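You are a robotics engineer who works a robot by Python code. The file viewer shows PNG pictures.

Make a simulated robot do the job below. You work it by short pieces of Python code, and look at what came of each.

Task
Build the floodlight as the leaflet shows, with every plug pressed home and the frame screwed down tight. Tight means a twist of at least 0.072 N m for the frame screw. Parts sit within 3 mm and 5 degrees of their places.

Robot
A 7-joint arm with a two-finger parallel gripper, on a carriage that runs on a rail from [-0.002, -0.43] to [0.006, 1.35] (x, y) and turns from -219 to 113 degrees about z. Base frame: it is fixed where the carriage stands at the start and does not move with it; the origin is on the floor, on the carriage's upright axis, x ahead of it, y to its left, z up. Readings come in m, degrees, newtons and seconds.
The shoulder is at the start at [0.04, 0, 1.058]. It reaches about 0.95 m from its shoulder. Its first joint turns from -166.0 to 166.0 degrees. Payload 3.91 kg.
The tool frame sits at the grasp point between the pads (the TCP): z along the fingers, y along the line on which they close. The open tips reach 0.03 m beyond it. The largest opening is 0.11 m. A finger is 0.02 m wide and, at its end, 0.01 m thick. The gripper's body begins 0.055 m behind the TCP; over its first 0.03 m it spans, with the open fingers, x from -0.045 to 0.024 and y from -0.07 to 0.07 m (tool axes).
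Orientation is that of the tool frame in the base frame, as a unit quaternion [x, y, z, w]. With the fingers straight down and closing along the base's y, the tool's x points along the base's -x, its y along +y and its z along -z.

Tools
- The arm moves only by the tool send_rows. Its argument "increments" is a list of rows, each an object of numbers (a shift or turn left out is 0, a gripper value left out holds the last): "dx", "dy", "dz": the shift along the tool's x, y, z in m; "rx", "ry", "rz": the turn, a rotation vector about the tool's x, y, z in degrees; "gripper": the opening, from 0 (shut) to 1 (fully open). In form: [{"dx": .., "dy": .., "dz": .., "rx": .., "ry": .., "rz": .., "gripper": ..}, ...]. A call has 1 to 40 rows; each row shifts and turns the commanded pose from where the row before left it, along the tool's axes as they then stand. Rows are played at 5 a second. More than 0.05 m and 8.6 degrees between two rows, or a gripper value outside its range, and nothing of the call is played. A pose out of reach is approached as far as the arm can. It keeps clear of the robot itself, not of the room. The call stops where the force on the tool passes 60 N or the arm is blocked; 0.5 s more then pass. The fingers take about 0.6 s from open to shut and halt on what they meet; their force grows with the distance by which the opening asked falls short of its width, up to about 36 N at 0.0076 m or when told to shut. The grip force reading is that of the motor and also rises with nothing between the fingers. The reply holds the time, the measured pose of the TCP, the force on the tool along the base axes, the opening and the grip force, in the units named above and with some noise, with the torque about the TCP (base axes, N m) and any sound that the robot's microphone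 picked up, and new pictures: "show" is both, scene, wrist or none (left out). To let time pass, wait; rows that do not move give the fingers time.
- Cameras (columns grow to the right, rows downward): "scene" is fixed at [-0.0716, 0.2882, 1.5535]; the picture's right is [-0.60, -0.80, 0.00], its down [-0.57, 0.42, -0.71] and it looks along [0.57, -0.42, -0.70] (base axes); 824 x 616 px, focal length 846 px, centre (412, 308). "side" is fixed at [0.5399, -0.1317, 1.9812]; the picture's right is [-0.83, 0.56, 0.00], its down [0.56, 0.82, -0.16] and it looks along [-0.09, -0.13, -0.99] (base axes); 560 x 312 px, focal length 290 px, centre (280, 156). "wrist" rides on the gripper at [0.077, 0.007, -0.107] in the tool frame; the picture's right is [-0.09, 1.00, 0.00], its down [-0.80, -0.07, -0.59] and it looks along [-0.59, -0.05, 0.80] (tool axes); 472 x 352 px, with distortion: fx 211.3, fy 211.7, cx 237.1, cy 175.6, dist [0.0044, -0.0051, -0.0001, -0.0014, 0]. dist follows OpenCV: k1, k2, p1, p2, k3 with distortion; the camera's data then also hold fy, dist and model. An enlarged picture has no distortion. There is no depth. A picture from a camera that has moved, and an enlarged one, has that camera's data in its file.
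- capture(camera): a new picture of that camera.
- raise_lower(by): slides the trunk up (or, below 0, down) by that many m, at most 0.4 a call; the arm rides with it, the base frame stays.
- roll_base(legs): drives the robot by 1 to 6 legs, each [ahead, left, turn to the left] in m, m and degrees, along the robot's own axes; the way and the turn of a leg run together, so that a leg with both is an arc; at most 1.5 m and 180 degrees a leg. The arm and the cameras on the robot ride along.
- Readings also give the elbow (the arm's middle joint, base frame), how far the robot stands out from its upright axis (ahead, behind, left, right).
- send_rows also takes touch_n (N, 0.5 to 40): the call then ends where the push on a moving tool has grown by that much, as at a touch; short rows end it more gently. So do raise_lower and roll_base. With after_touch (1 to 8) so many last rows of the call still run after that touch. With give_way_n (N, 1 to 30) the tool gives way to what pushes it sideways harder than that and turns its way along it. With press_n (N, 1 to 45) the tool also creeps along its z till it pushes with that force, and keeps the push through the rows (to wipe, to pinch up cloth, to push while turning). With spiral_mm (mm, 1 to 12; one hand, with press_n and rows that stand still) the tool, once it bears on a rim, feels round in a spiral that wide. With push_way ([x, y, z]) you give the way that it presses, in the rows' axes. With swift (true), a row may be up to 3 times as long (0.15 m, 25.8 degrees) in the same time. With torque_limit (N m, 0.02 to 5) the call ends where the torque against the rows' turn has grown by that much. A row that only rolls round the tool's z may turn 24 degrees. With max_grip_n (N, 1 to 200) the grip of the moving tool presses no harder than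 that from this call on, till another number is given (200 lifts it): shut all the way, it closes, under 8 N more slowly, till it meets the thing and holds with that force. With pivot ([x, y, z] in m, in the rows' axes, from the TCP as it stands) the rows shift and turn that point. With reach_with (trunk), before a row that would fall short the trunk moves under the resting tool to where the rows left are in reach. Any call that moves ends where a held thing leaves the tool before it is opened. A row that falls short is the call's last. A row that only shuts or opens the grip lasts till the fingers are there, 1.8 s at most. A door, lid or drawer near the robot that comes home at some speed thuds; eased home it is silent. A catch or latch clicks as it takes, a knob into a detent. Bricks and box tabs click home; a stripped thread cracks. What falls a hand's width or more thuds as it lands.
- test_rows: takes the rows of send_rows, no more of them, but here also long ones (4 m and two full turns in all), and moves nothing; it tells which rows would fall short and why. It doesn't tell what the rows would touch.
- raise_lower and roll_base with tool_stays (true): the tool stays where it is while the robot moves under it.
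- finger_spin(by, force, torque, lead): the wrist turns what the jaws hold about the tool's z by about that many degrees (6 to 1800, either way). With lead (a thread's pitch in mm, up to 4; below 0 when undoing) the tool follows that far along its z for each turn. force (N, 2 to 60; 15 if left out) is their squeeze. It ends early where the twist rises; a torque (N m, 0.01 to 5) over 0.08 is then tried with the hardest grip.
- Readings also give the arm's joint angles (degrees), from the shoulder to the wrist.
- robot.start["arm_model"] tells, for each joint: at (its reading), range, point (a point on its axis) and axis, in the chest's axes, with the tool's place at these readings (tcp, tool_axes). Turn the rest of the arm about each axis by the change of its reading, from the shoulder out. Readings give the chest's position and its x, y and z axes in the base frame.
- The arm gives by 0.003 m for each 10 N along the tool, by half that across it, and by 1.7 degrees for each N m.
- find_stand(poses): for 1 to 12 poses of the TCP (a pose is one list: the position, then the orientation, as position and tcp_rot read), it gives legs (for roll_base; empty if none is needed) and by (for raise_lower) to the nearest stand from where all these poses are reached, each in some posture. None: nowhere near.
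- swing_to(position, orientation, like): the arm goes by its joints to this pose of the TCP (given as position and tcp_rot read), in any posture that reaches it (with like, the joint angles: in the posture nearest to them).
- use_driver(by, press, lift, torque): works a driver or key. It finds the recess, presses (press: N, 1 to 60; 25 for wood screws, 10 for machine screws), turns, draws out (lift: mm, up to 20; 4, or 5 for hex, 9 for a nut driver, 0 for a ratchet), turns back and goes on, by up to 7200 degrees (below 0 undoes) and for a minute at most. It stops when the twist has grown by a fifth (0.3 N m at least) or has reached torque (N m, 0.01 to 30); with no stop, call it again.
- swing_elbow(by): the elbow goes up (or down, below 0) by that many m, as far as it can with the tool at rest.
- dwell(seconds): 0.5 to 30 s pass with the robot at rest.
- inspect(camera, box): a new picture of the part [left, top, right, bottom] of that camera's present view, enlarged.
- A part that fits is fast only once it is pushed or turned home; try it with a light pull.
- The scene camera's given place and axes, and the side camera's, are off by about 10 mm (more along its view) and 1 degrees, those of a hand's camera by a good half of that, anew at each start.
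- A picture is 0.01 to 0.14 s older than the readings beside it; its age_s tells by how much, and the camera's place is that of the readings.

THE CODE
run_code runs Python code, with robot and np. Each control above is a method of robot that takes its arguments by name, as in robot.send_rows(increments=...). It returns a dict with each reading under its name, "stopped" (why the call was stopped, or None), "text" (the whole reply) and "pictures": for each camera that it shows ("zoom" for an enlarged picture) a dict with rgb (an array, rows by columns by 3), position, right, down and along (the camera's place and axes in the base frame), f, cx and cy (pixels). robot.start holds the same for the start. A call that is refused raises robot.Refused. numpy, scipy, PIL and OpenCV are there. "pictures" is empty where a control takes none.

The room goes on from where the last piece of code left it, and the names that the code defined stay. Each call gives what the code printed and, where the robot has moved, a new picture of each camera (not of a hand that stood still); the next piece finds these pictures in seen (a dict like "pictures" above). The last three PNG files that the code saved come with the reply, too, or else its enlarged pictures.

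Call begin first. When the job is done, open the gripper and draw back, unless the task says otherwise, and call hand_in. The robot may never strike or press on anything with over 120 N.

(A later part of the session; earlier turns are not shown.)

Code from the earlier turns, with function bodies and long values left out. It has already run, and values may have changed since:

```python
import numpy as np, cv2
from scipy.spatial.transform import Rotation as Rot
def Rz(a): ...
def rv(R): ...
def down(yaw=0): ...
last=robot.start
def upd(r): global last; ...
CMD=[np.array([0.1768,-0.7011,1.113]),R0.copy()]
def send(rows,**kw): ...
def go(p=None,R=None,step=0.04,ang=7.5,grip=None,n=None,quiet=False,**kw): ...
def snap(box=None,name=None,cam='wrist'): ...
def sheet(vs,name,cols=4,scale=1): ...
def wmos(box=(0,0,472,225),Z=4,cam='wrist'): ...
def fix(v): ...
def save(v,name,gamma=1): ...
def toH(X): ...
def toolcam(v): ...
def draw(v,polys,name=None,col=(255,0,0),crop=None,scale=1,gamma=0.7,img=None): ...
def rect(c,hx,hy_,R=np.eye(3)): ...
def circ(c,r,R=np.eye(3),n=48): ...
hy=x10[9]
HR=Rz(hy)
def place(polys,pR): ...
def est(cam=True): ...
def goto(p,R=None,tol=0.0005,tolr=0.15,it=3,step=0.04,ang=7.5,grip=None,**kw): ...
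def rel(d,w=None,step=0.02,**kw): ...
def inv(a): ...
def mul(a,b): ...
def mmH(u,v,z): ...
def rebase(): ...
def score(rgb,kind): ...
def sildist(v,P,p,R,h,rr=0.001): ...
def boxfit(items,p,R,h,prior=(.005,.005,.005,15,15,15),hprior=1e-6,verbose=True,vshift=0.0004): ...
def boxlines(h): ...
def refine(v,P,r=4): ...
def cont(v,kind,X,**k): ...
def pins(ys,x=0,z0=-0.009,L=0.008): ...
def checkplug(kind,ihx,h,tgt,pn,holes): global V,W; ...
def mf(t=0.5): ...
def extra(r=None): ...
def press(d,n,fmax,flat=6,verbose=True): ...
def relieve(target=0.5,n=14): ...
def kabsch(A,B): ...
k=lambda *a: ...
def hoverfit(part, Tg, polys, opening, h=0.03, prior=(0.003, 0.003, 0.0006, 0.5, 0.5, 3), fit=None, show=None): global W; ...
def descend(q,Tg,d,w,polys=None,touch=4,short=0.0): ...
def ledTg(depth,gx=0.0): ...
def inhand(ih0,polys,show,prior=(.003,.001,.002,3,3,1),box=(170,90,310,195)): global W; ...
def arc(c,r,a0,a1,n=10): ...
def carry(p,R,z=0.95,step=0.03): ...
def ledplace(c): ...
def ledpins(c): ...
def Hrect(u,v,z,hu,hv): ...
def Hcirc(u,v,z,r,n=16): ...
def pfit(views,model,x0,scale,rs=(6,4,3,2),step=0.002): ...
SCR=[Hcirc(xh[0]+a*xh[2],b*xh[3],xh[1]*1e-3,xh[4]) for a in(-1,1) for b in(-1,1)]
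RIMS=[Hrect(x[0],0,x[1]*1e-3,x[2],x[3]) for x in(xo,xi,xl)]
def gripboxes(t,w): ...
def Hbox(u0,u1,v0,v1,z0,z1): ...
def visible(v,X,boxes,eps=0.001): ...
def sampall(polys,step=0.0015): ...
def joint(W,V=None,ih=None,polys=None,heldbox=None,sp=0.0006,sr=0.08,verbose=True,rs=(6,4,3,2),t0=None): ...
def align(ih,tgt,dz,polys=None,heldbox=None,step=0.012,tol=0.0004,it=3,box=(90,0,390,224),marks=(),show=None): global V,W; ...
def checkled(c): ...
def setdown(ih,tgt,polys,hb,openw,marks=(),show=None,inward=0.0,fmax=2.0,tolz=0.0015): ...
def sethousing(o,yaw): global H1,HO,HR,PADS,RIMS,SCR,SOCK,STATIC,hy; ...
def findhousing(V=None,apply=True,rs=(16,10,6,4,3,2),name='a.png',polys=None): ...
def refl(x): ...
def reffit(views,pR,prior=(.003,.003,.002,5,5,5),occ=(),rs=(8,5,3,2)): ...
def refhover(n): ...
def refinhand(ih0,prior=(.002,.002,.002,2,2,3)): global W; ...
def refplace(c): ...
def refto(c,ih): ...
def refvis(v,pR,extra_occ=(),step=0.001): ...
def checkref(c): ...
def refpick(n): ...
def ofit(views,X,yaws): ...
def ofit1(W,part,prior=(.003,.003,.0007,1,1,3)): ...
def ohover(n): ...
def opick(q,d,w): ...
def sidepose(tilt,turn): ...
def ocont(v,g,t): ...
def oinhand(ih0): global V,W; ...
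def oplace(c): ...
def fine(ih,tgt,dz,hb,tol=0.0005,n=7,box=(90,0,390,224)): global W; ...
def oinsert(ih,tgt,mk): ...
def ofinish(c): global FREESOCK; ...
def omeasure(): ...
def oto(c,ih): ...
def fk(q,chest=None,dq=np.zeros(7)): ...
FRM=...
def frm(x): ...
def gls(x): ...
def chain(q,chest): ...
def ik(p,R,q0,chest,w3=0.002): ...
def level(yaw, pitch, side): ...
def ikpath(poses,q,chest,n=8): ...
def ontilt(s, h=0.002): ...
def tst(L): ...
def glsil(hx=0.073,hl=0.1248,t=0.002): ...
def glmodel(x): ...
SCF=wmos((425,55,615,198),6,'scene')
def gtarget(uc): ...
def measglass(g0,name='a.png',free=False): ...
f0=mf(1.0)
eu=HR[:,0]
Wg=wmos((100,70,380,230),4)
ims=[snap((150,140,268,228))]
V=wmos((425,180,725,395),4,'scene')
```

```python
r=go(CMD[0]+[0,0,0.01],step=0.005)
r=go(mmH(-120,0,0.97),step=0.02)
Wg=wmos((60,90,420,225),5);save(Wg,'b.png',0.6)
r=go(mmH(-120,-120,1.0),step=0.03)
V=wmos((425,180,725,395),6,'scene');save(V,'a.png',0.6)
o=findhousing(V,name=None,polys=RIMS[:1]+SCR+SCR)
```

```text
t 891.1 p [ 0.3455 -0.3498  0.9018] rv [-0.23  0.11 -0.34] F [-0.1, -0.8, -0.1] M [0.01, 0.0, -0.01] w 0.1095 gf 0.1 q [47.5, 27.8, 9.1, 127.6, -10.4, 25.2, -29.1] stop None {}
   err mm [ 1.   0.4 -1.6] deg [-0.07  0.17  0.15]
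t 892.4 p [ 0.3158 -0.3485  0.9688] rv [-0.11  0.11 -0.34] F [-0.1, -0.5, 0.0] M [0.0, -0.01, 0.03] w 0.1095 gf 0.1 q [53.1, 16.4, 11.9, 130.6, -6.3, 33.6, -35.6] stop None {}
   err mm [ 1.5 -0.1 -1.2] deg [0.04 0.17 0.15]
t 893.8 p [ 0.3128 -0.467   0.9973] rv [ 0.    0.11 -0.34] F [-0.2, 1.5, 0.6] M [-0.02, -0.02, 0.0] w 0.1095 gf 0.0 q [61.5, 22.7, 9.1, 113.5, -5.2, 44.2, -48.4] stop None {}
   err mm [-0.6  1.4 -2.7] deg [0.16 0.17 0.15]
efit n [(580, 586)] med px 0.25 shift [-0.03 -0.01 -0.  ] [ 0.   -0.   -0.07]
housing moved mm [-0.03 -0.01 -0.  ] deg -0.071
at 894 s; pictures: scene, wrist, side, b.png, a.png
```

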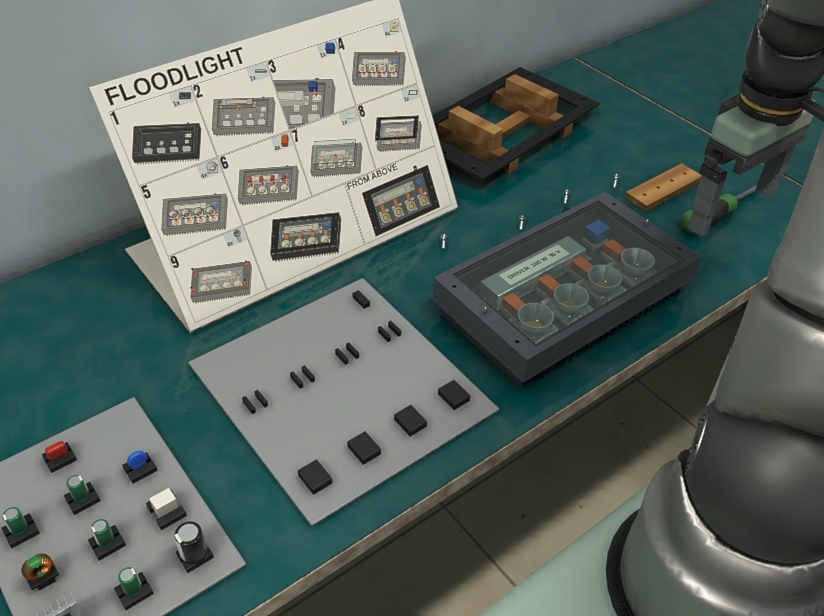

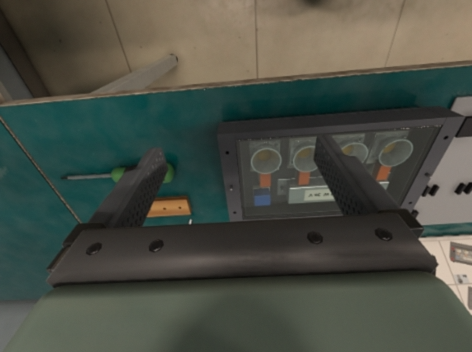

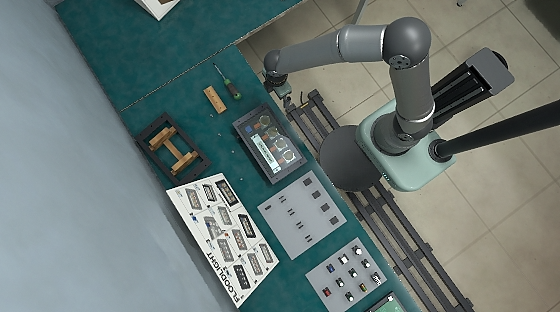

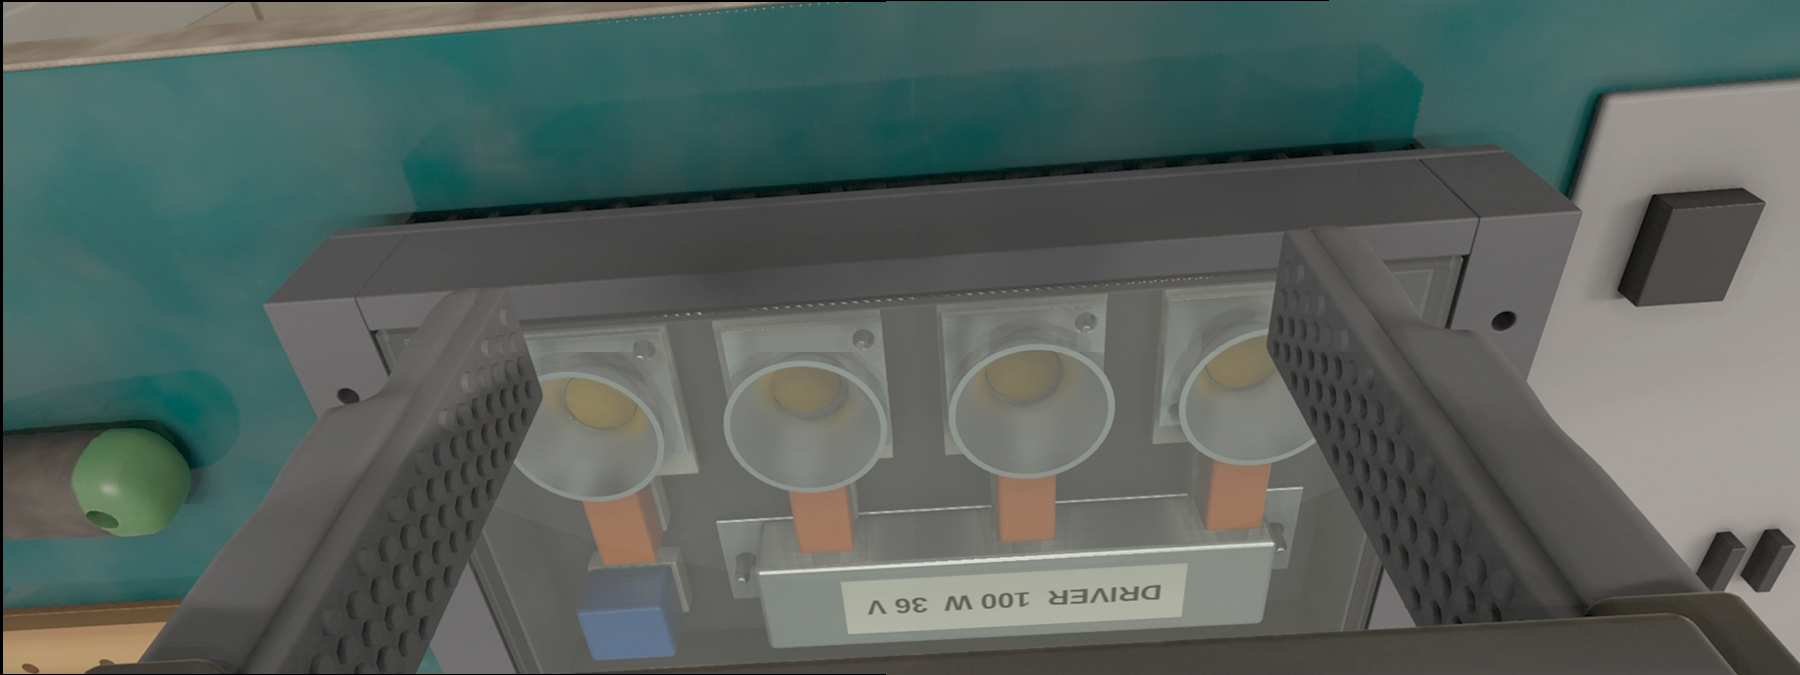

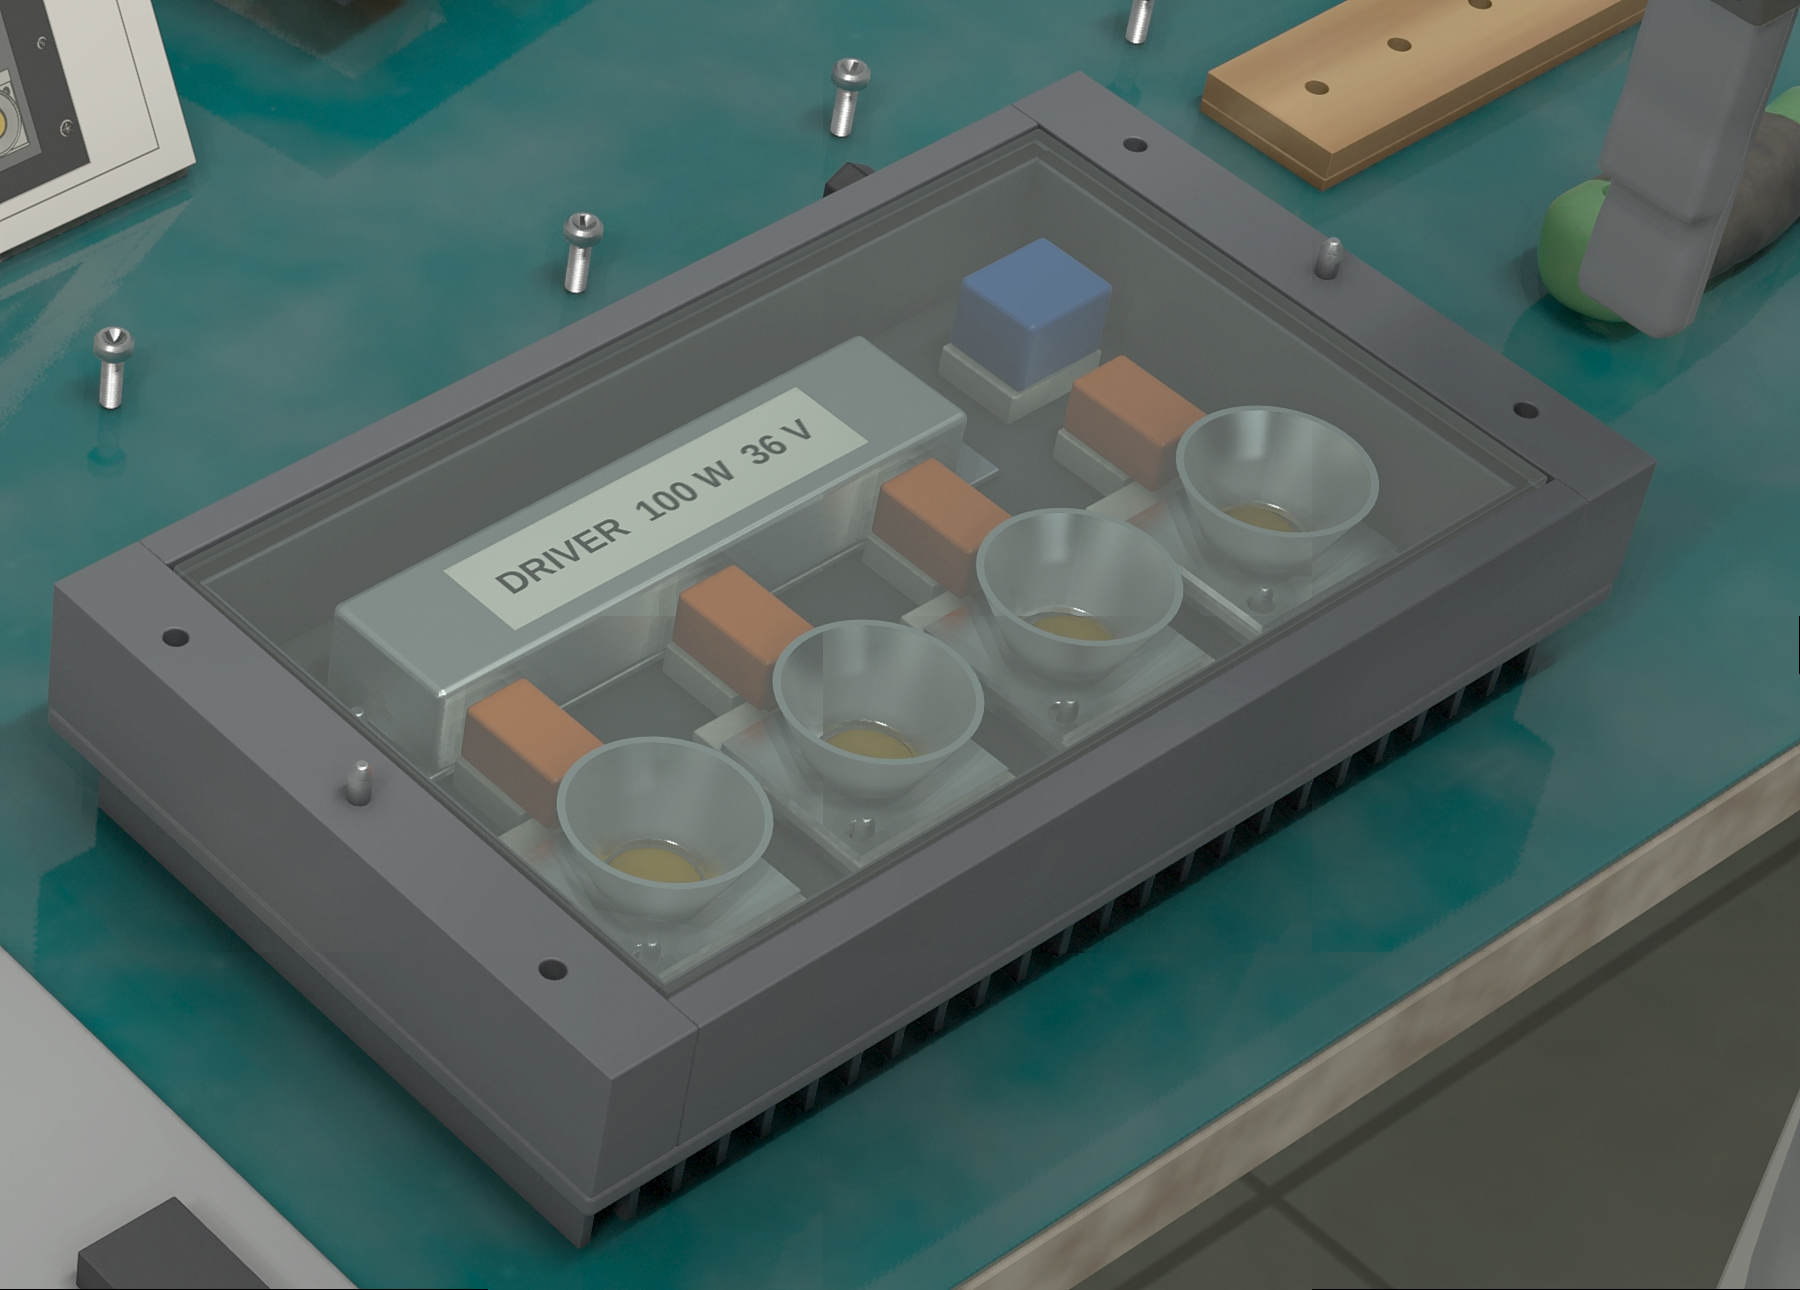

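```python
for P in FRM: print(np.array(P).mean(0).round(4),np.ptp(np.array(P),axis=0).round(4),len(P))
draw(SCF,FRM if np.abs(np.array(FRM[0])).max()>0.4 else [],'a.png',gamma=0.5)
save(SCF,'b.png',0.5)
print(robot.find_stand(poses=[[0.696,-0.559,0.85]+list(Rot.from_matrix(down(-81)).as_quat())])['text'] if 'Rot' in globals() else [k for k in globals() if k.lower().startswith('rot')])
```

```text
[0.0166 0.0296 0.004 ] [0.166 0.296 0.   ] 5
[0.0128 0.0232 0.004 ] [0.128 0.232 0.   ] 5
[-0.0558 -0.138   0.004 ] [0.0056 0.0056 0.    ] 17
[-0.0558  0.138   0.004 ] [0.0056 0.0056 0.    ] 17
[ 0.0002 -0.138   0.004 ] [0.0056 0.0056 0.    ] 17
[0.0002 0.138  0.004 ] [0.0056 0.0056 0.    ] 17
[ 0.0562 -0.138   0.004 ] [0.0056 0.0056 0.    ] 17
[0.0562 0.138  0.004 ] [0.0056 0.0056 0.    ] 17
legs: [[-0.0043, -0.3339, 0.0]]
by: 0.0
at 894 s; pictures: scene, wrist, side, a.png, b.png
```

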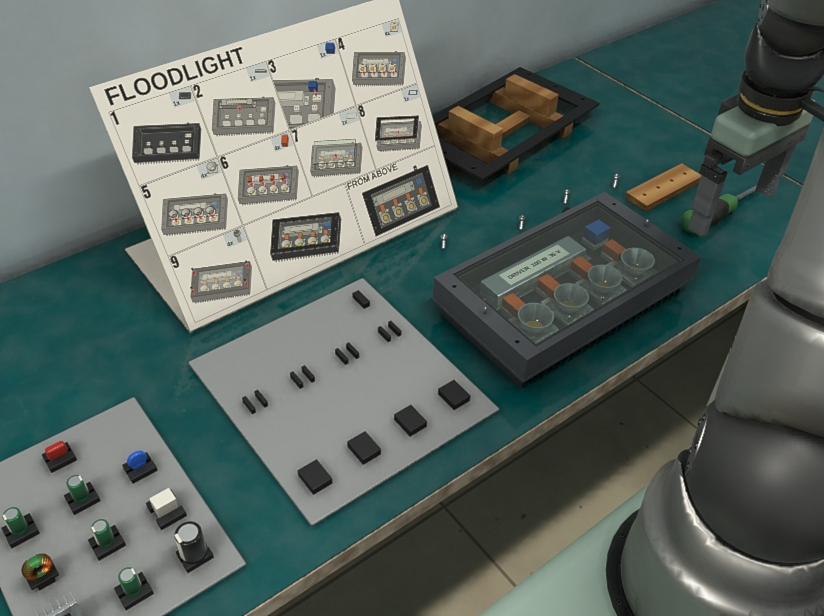

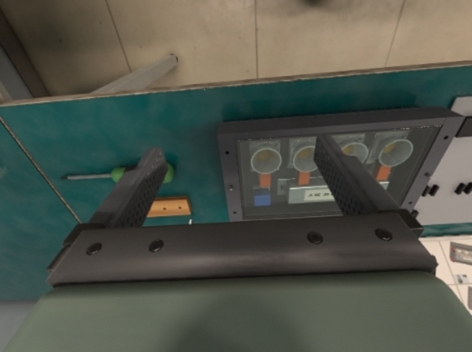

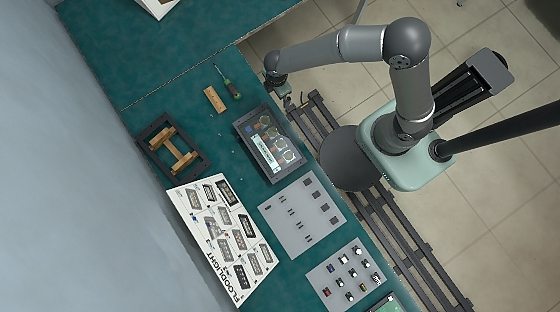

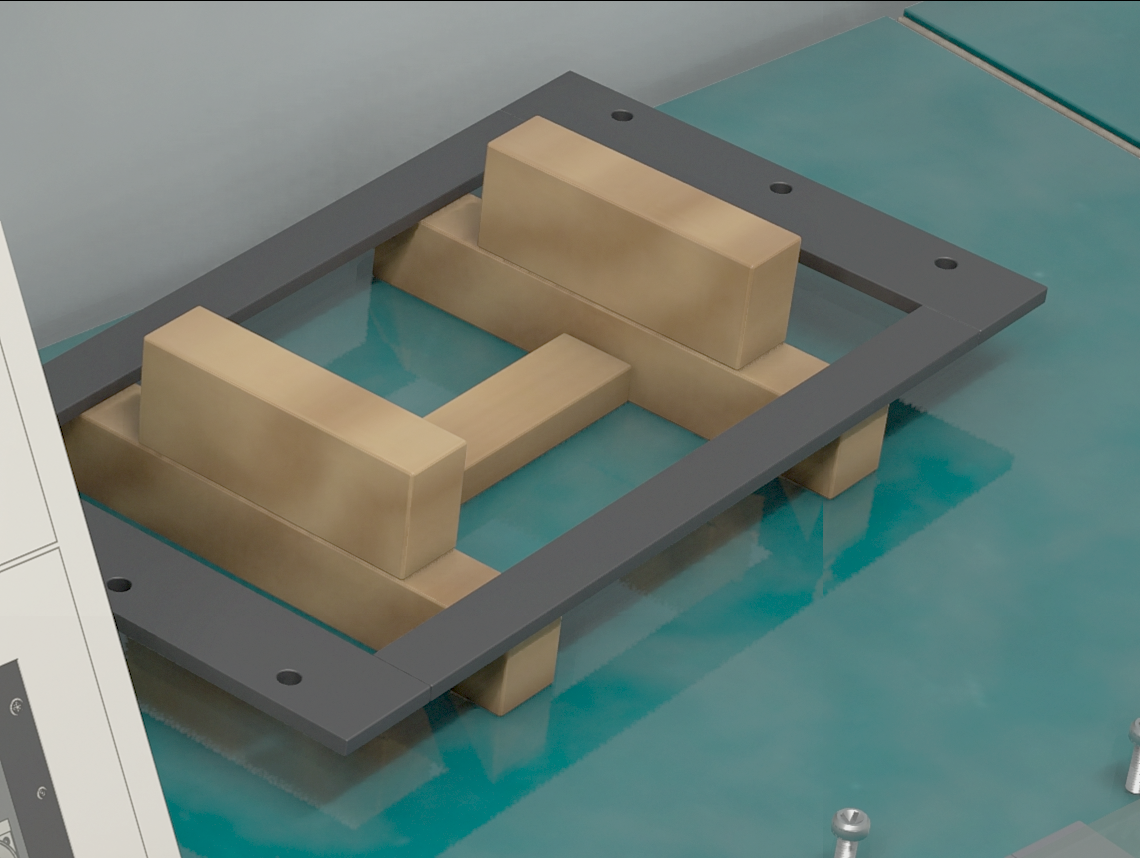

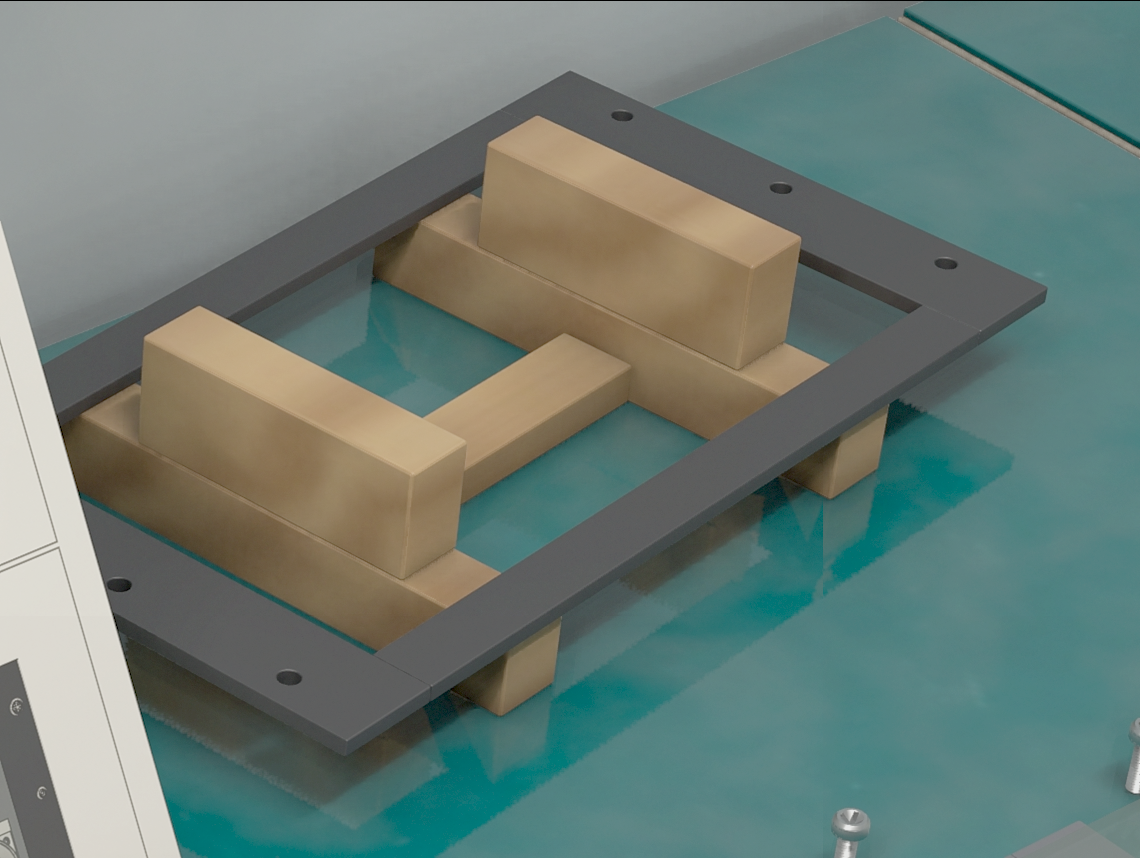

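```python
r=go(np.array([0.47,-0.26,1.0]),down(-45),step=0.03,ang=6,grip=0.045/0.11)
r=upd(robot.roll_base(legs=[[0,-0.305,0]]));print(r['stopped'],r['robot x, y, heading']);rebase()
FRp=(np.array([0.7686,-0.5477,0.825]),Rz(9.0))
pF=FRp[0]+FRp[1]@[-0.0735,0,0]
Rf=down(9-90)
tst([(pF+[0,0,0.15],Rf),(pF+[0,0,0.027],Rf)])
r=go(pF+[0,0,0.14],Rf,step=0.03,ang=6)
print(last['text'])
```

```text
t 896.1 p [ 0.47   -0.2588  0.9975] rv [ -0.24   0.24 -45.43] F [-0.8, -0.1, -0.3] M [0.01, 0.01, 0.0] w 0.0445 gf 0.1 q [25.8, 22.8, 6.3, 112.9, -3.7, 44.7, 28.6] stop None {}
   err mm [ 0.   1.2 -2.5] deg [-0.12  0.3  -0.43]
None [-0.0041, -0.3943, 0.6]
9 every row is in reach
t 900.8 p [ 0.6935 -0.5609  0.9647] rv [ -0.12   0.25 -80.92] F [-0.8, 0.2, 0.4] M [-0.02, -0.03, -0.01] w 0.0445 gf 0.1 q [13.2, 55.4, -2.7, 59.0, 2.5, 65.9, 65.5] stop None {}
   err mm [-2.5 -1.7 -0.3] deg [0.06 0.25 0.08]
time: 900.8
position: [0.6935, -0.5609, 0.9647]
tcp_rot: [0.649, 0.761, -0.001, -0.002]
ft_force: [-0.8, 0.2, 0.4]
moment: [-0.02, -0.03, -0.01]
grip_width: 0.0445
finger_force: 0.1
joint angles: [13.2, 55.4, -2.7, 59.0, 2.5, 65.9, 65.5]
elbow: [0.363, -0.4732, 1.282]
joints allow a turn about the tool's z of: [120.0, -260.0]
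trunk travel left (down, up): [-0.543, 0.047]
robot x, y, heading: [-0.0026, -0.3908, 0.7]
stands out: [0.754, 0.209, 1.958, 0.245]
chest position: [-0.0025, -0.3967, 1.0979]
chest axes: [[1.0, 0.0077, 0.0005], [-0.0077, 1.0, -0.0001], [-0.0005, 0.0001, 1.0]]
at 901 s; pictures: scene, wrist, side
```

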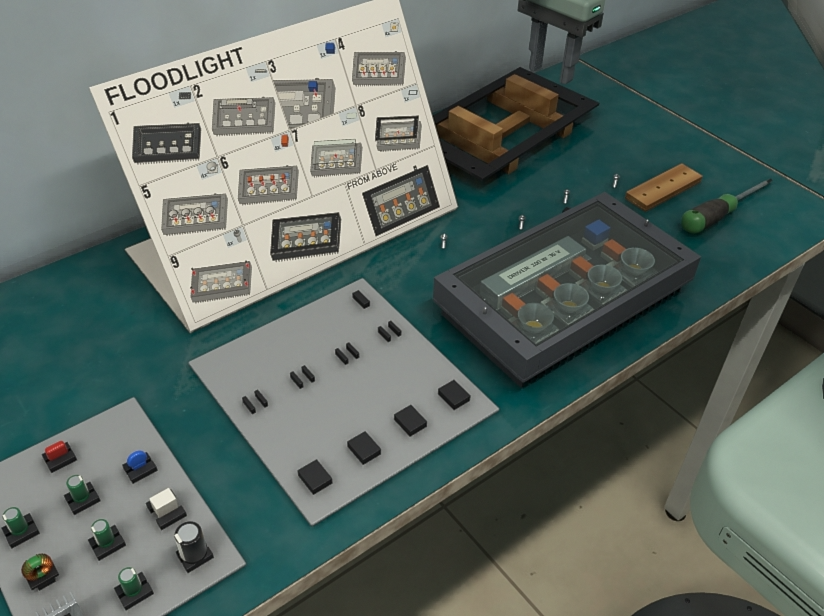

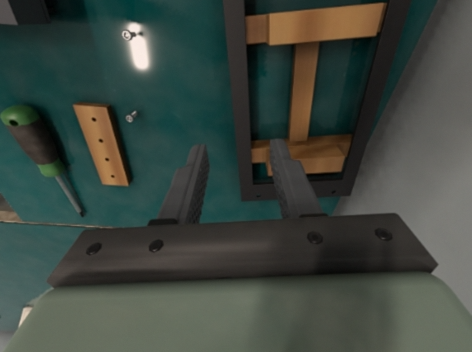

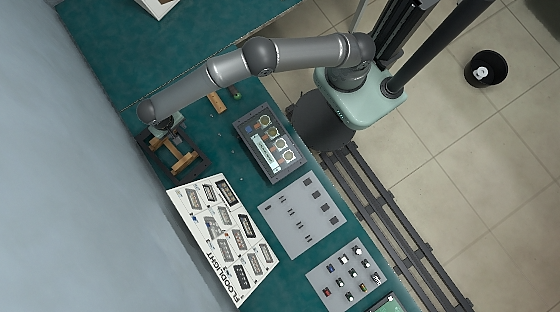

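```python
WF1=wmos((200,0,440,220),5)
def frm(ho=0.083,hl=0.148,io=0.064,il=0.116,z=0.0,r=0.0028):
    return [rect([0,0,z],ho,hl),rect([0,0,z],io,il)]+[circ([a,b,z],r,n=16) for a in(-.056,0,.056) for b in(-.138,.138)]
def fm(x):
    P=frm(x[4]*1e-3,x[5]*1e-3,x[6]*1e-3,x[7]*1e-3,0,x[9]*1e-3)
    t=-x[8]*1e-3
    P+=[np.array([[-x[4]*1e-3,-x[5]*1e-3,t],[-x[4]*1e-3,x[5]*1e-3,t]]),np.array([[x[6]*1e-3,-x[7]*1e-3,t],[x[6]*1e-3,x[7]*1e-3,t]])]
    return place(P,(x[:3]*1e-3,Rz(x[3])))
x0=np.array([768.6,-547.7,829,9.0,83,148,64,116,4.3,2.8])
xf=pfit([SCF,WF1],fm,x0,[1,1,1,.1,1,1,1,1,1,1],rs=(6,4,3,2))
draw(SCF,fm(xf),'a.png',gamma=0.5);draw(WF1,fm(xf),'b.png',gamma=0.5)
```

```text
[ 768.94 -548.46  828.37    8.96   83.16  147.79   64.34  115.93    4.34    3.08] med 0.41
at 901 s; pictures: a.png, b.png
```

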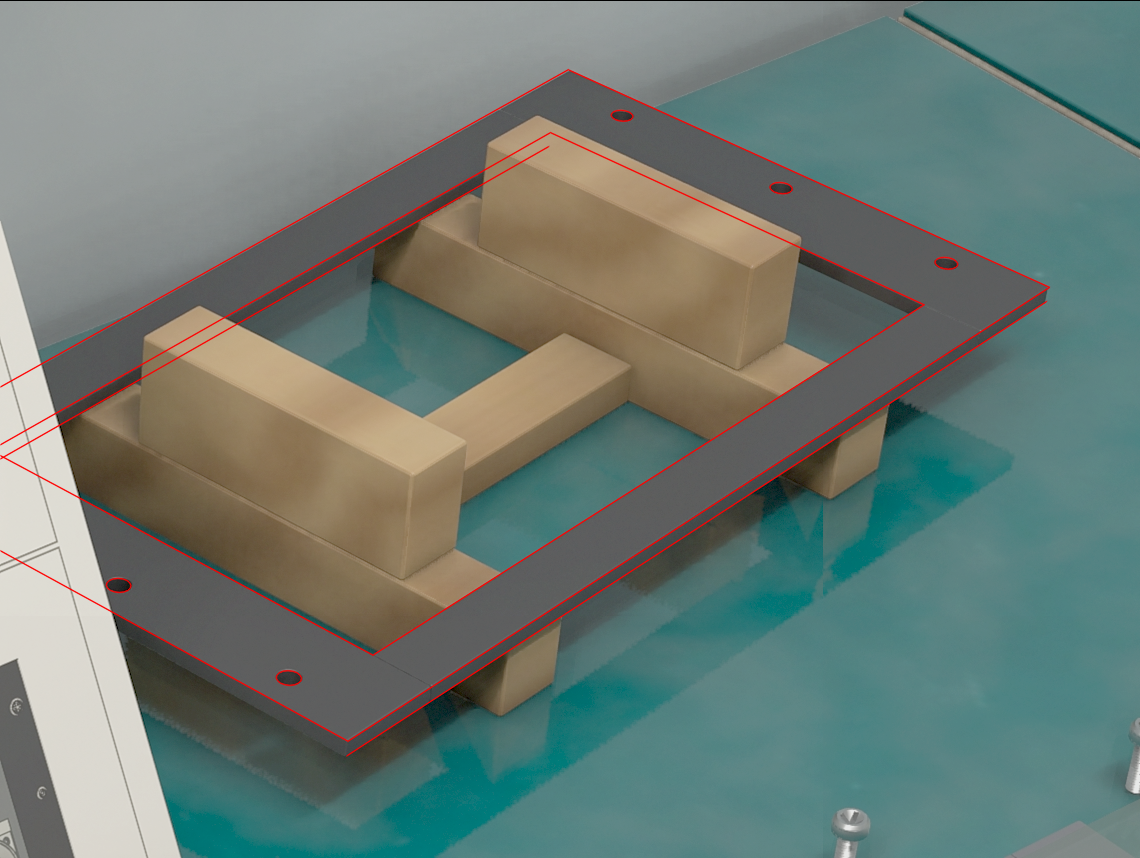

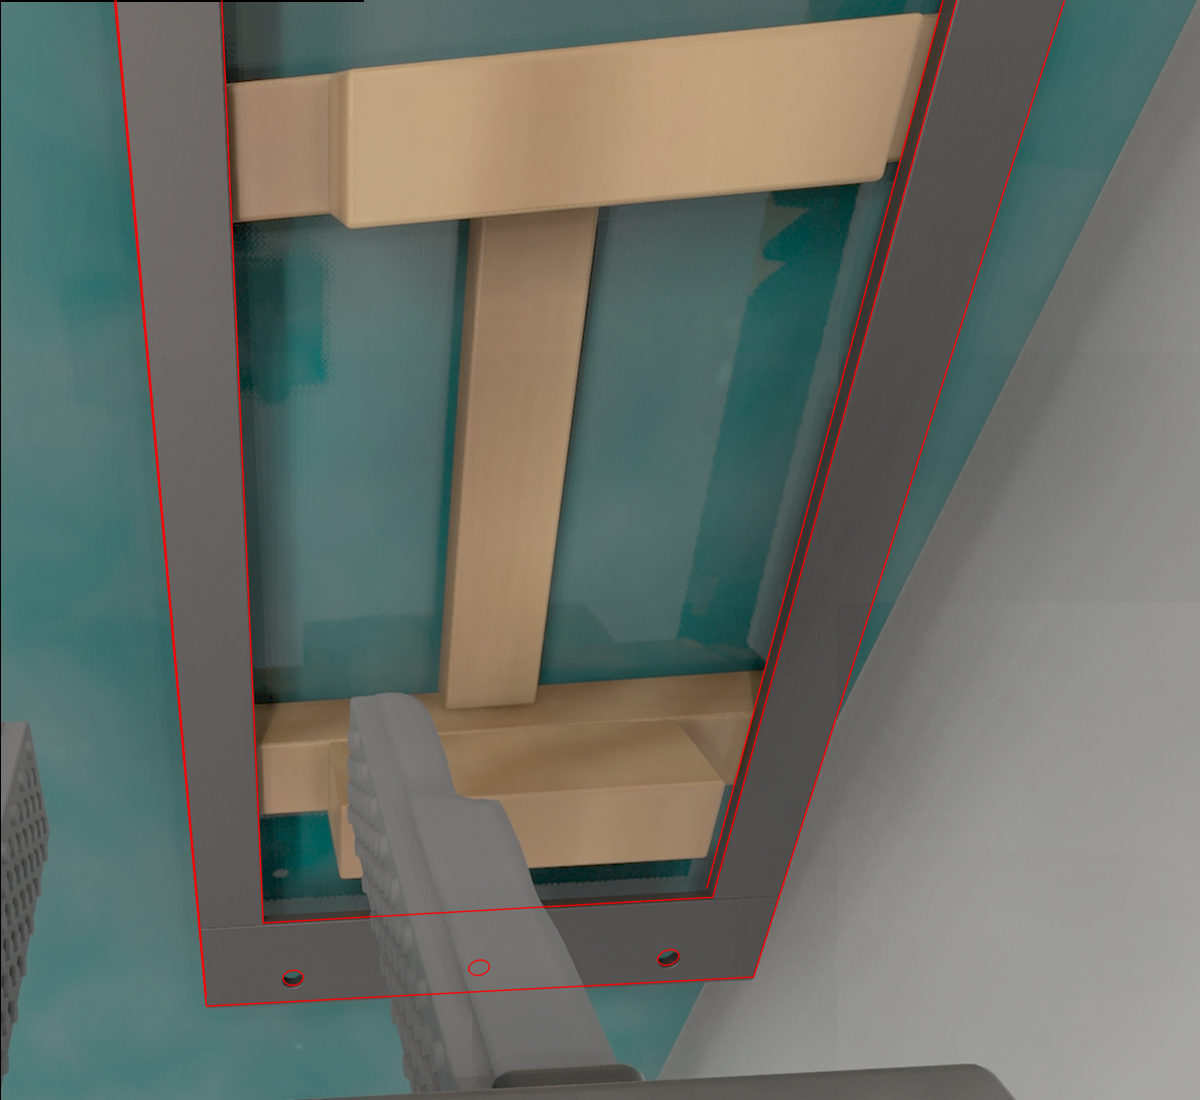

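```python
FRp=(np.array([xf[0],xf[1],xf[2]])*1e-3,Rz(xf[3]))   # origin on the top face
FRT=frm(0.083,0.148,0.0642,0.116,0,0.0029)
pF=FRp[0]+FRp[1]@[-0.0736,0,0]
Rf=down(xf[3]-90)
zG=0.8285-0.004-0.003+0.03
r=go(np.r_[pF[:2],0.885],Rf,step=0.02,grip=0.036/0.11)
r=goto(np.r_[pF[:2],0.872],Rf,step=0.01,tolr=0.2)
r=go(CMD[0]+[0,0,zG-0.872+0.001],step=0.005,touch_n=4)
r=goto(np.r_[pF[:2],zG],Rf,tolr=0.25,it=2)
print(mf())
WF2=wmos((150,0,472,220),4)
draw(WF2,place(FRT,FRp),'a.png',gamma=0.5)
V=fix(snap((480,100,618,203),cam='scene'));draw(V,place(FRT,FRp),'b.png',gamma=0.5)
```

```text
t 902.3 p [ 0.6972 -0.5605  0.885 ] rv [ -0.12   0.25 -80.92] F [0.8, -0.2, 0.1] M [0.02, 0.0, 0.02] w 0.0353 gf 0.0 q [13.1, 61.7, -2.9, 59.7, 2.9, 58.9, 65.3] stop None {}
   err mm [ 1.  -0.6  0. ] deg [0.06 0.25 0.13]
t 906.8 p [ 0.6967 -0.5596  0.8721] rv [  0.5   -0.25 -80.83] F [-0.3, 0.0, -0.2] M [0.0, -0.01, 0.01] w 0.0353 gf 0.2 q [13.1, 62.3, -2.7, 60.8, 3.2, 56.6, 65.1] stop None {}
   its 3 err mm [-0.9  0.4 -0.4] deg [ 0.19 -0.43  0.26] cmd off [-0.3  0.7 -0.4]
t 908.0 p [ 0.6968 -0.5603  0.8513] rv [  0.5   -0.25 -80.83] F [0.0, 0.1, 0.3] M [0.03, -0.01, 0.02] w 0.0353 gf 0.0 q [13.2, 64.3, -2.7, 60.0, 3.4, 55.3, 65.0] stop None {}
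   err mm [ 0.8 -1.1 -0.8] deg [ 0.09 -0.21  0.26]
t 911.1 p [ 0.6966 -0.5595  0.8522] rv [  0.     0.25 -80.76] F [0.9, 0.0, -0.5] M [-0.01, 0.0, 0.0] w 0.0353 gf 0.0 q [12.9, 64.7, -2.9, 59.2, 3.2, 56.4, 65.3] stop None {}
   its 2 err mm [0.  0.7 0.5] deg [0.12 0.21 0.27] cmd off [ 0.1  1.7 -0.1]
[ 0.02  0.33 -0.38]
at 912 s; pictures: scene, wrist, side, a.png, b.png
```

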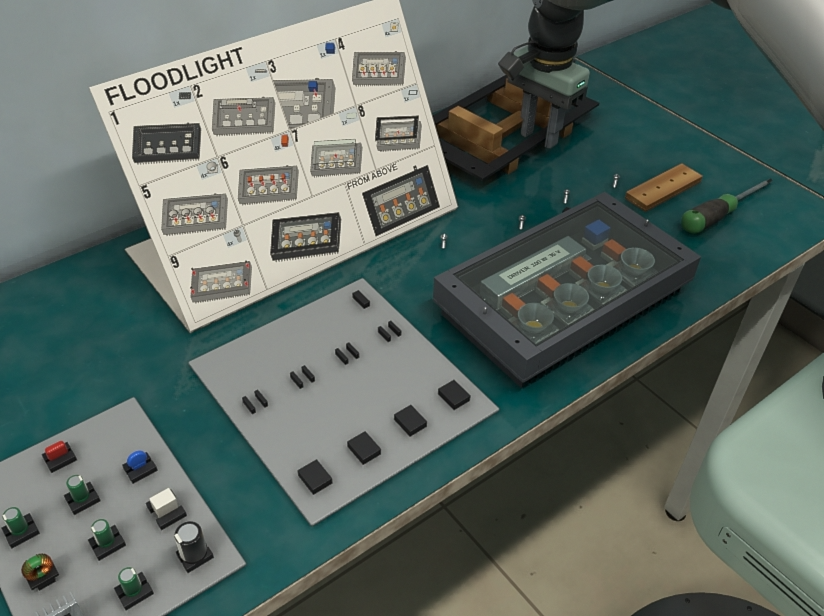

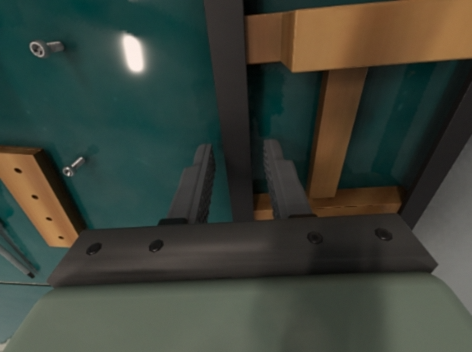

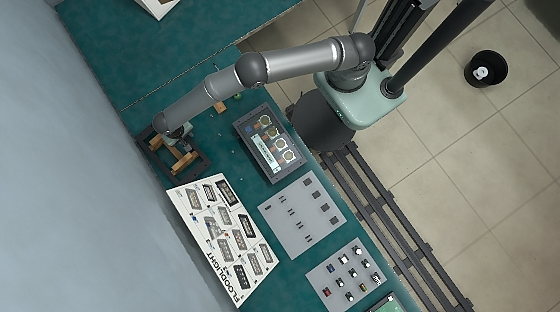

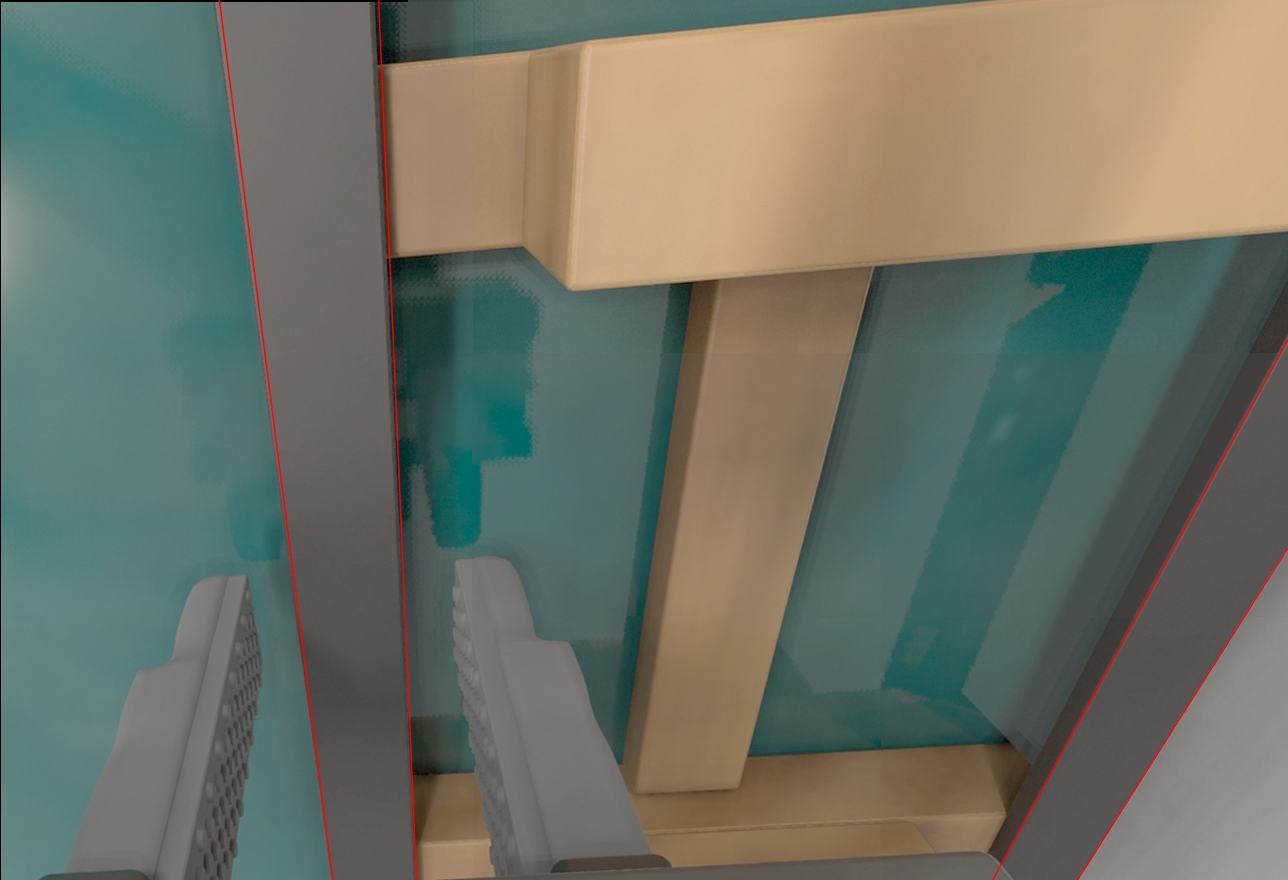

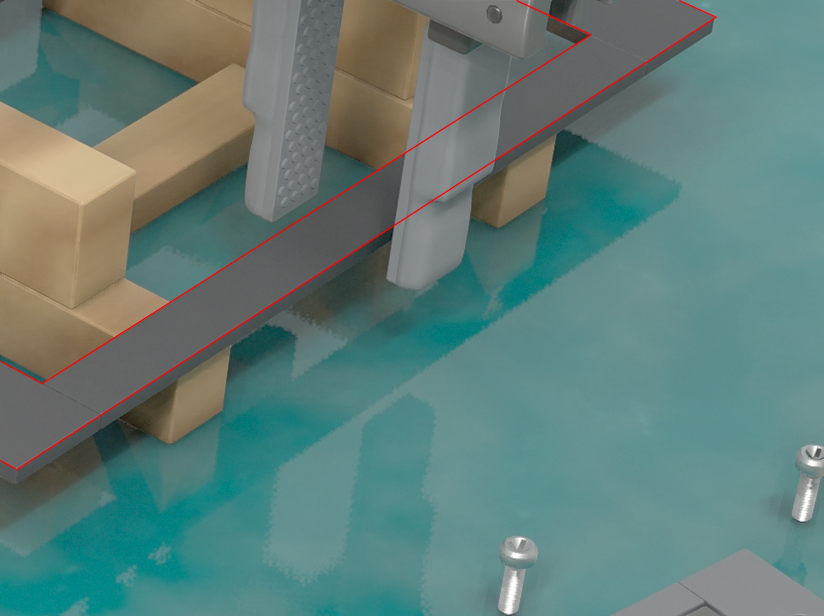

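```python
r=rel([-0.0003,-0.0005,-0.0006],quiet=True)
for w in [0.028,0.022,0.017,0.0]:
    r=send([dict(gripper=w/0.11)]);print(w,r['grip_width'],r['finger_force'],r['ft_force'],r['moment'],extra(),r['stopped'])
print(mf(1.0),last['moment'])
t=est();ihF=mul(inv(t),FRp);print(ihF)
r=rel([0,0,0.008],step=0.002)
print(mf(1.0),last['moment'],last['grip_width'],extra())
WF2=wmos((150,0,472,220),4)
draw(toolcam(WF2),place(FRT,ihF),'a.png',gamma=0.5)
V=wmos((425,55,615,198),5,'scene');draw(V,place(FRT,mul(est(),ihF)),'b.png',gamma=0.5)
```

```text
0.028 0.0275 0.0 [-0.5, -0.5, -0.5] [-0.01, 0.02, 0.03] [] None
0.022 0.0214 0.1 [0.4, -1.6, -0.1] [-0.02, 0.01, 0.02] [] None
0.017 0.0186 7.7 [-0.3, 0.6, 1.2] [-0.05, -0.03, -0.03] [] None
0.0 0.0185 32.4 [-0.5, -0.2, -1.4] [0.15, -0.11, 0.05] [] None
[ 0.27 -0.11  0.57] [-0.02, 0.21, -0.08]
(array([-0.0004,  0.0732,  0.0227]), array([[-0.002 ,  1.    ,  0.0001],
       [ 1.    ,  0.002 , -0.003 ],
       [-0.003 ,  0.0001, -1.    ]]))
t 916.7 p [ 0.6955 -0.5605  0.8599] rv [ -0.12   0.25 -80.92] F [-0.1, -0.4, -2.1] M [0.01, 0.15, 0.0] w 0.0185 gf 32.4 q [12.9, 63.8, -3.0, 59.8, 3.3, 56.7, 65.3] stop None {}
   err mm [-0.5 -1.8  1.1] deg [-0.08  0.3   0.03]
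[ 0.26 -0.19 -2.43] [-0.03, 0.17, 0.0] 0.0185 []
at 918 s; pictures: scene, wrist, side, a.png, b.png
```

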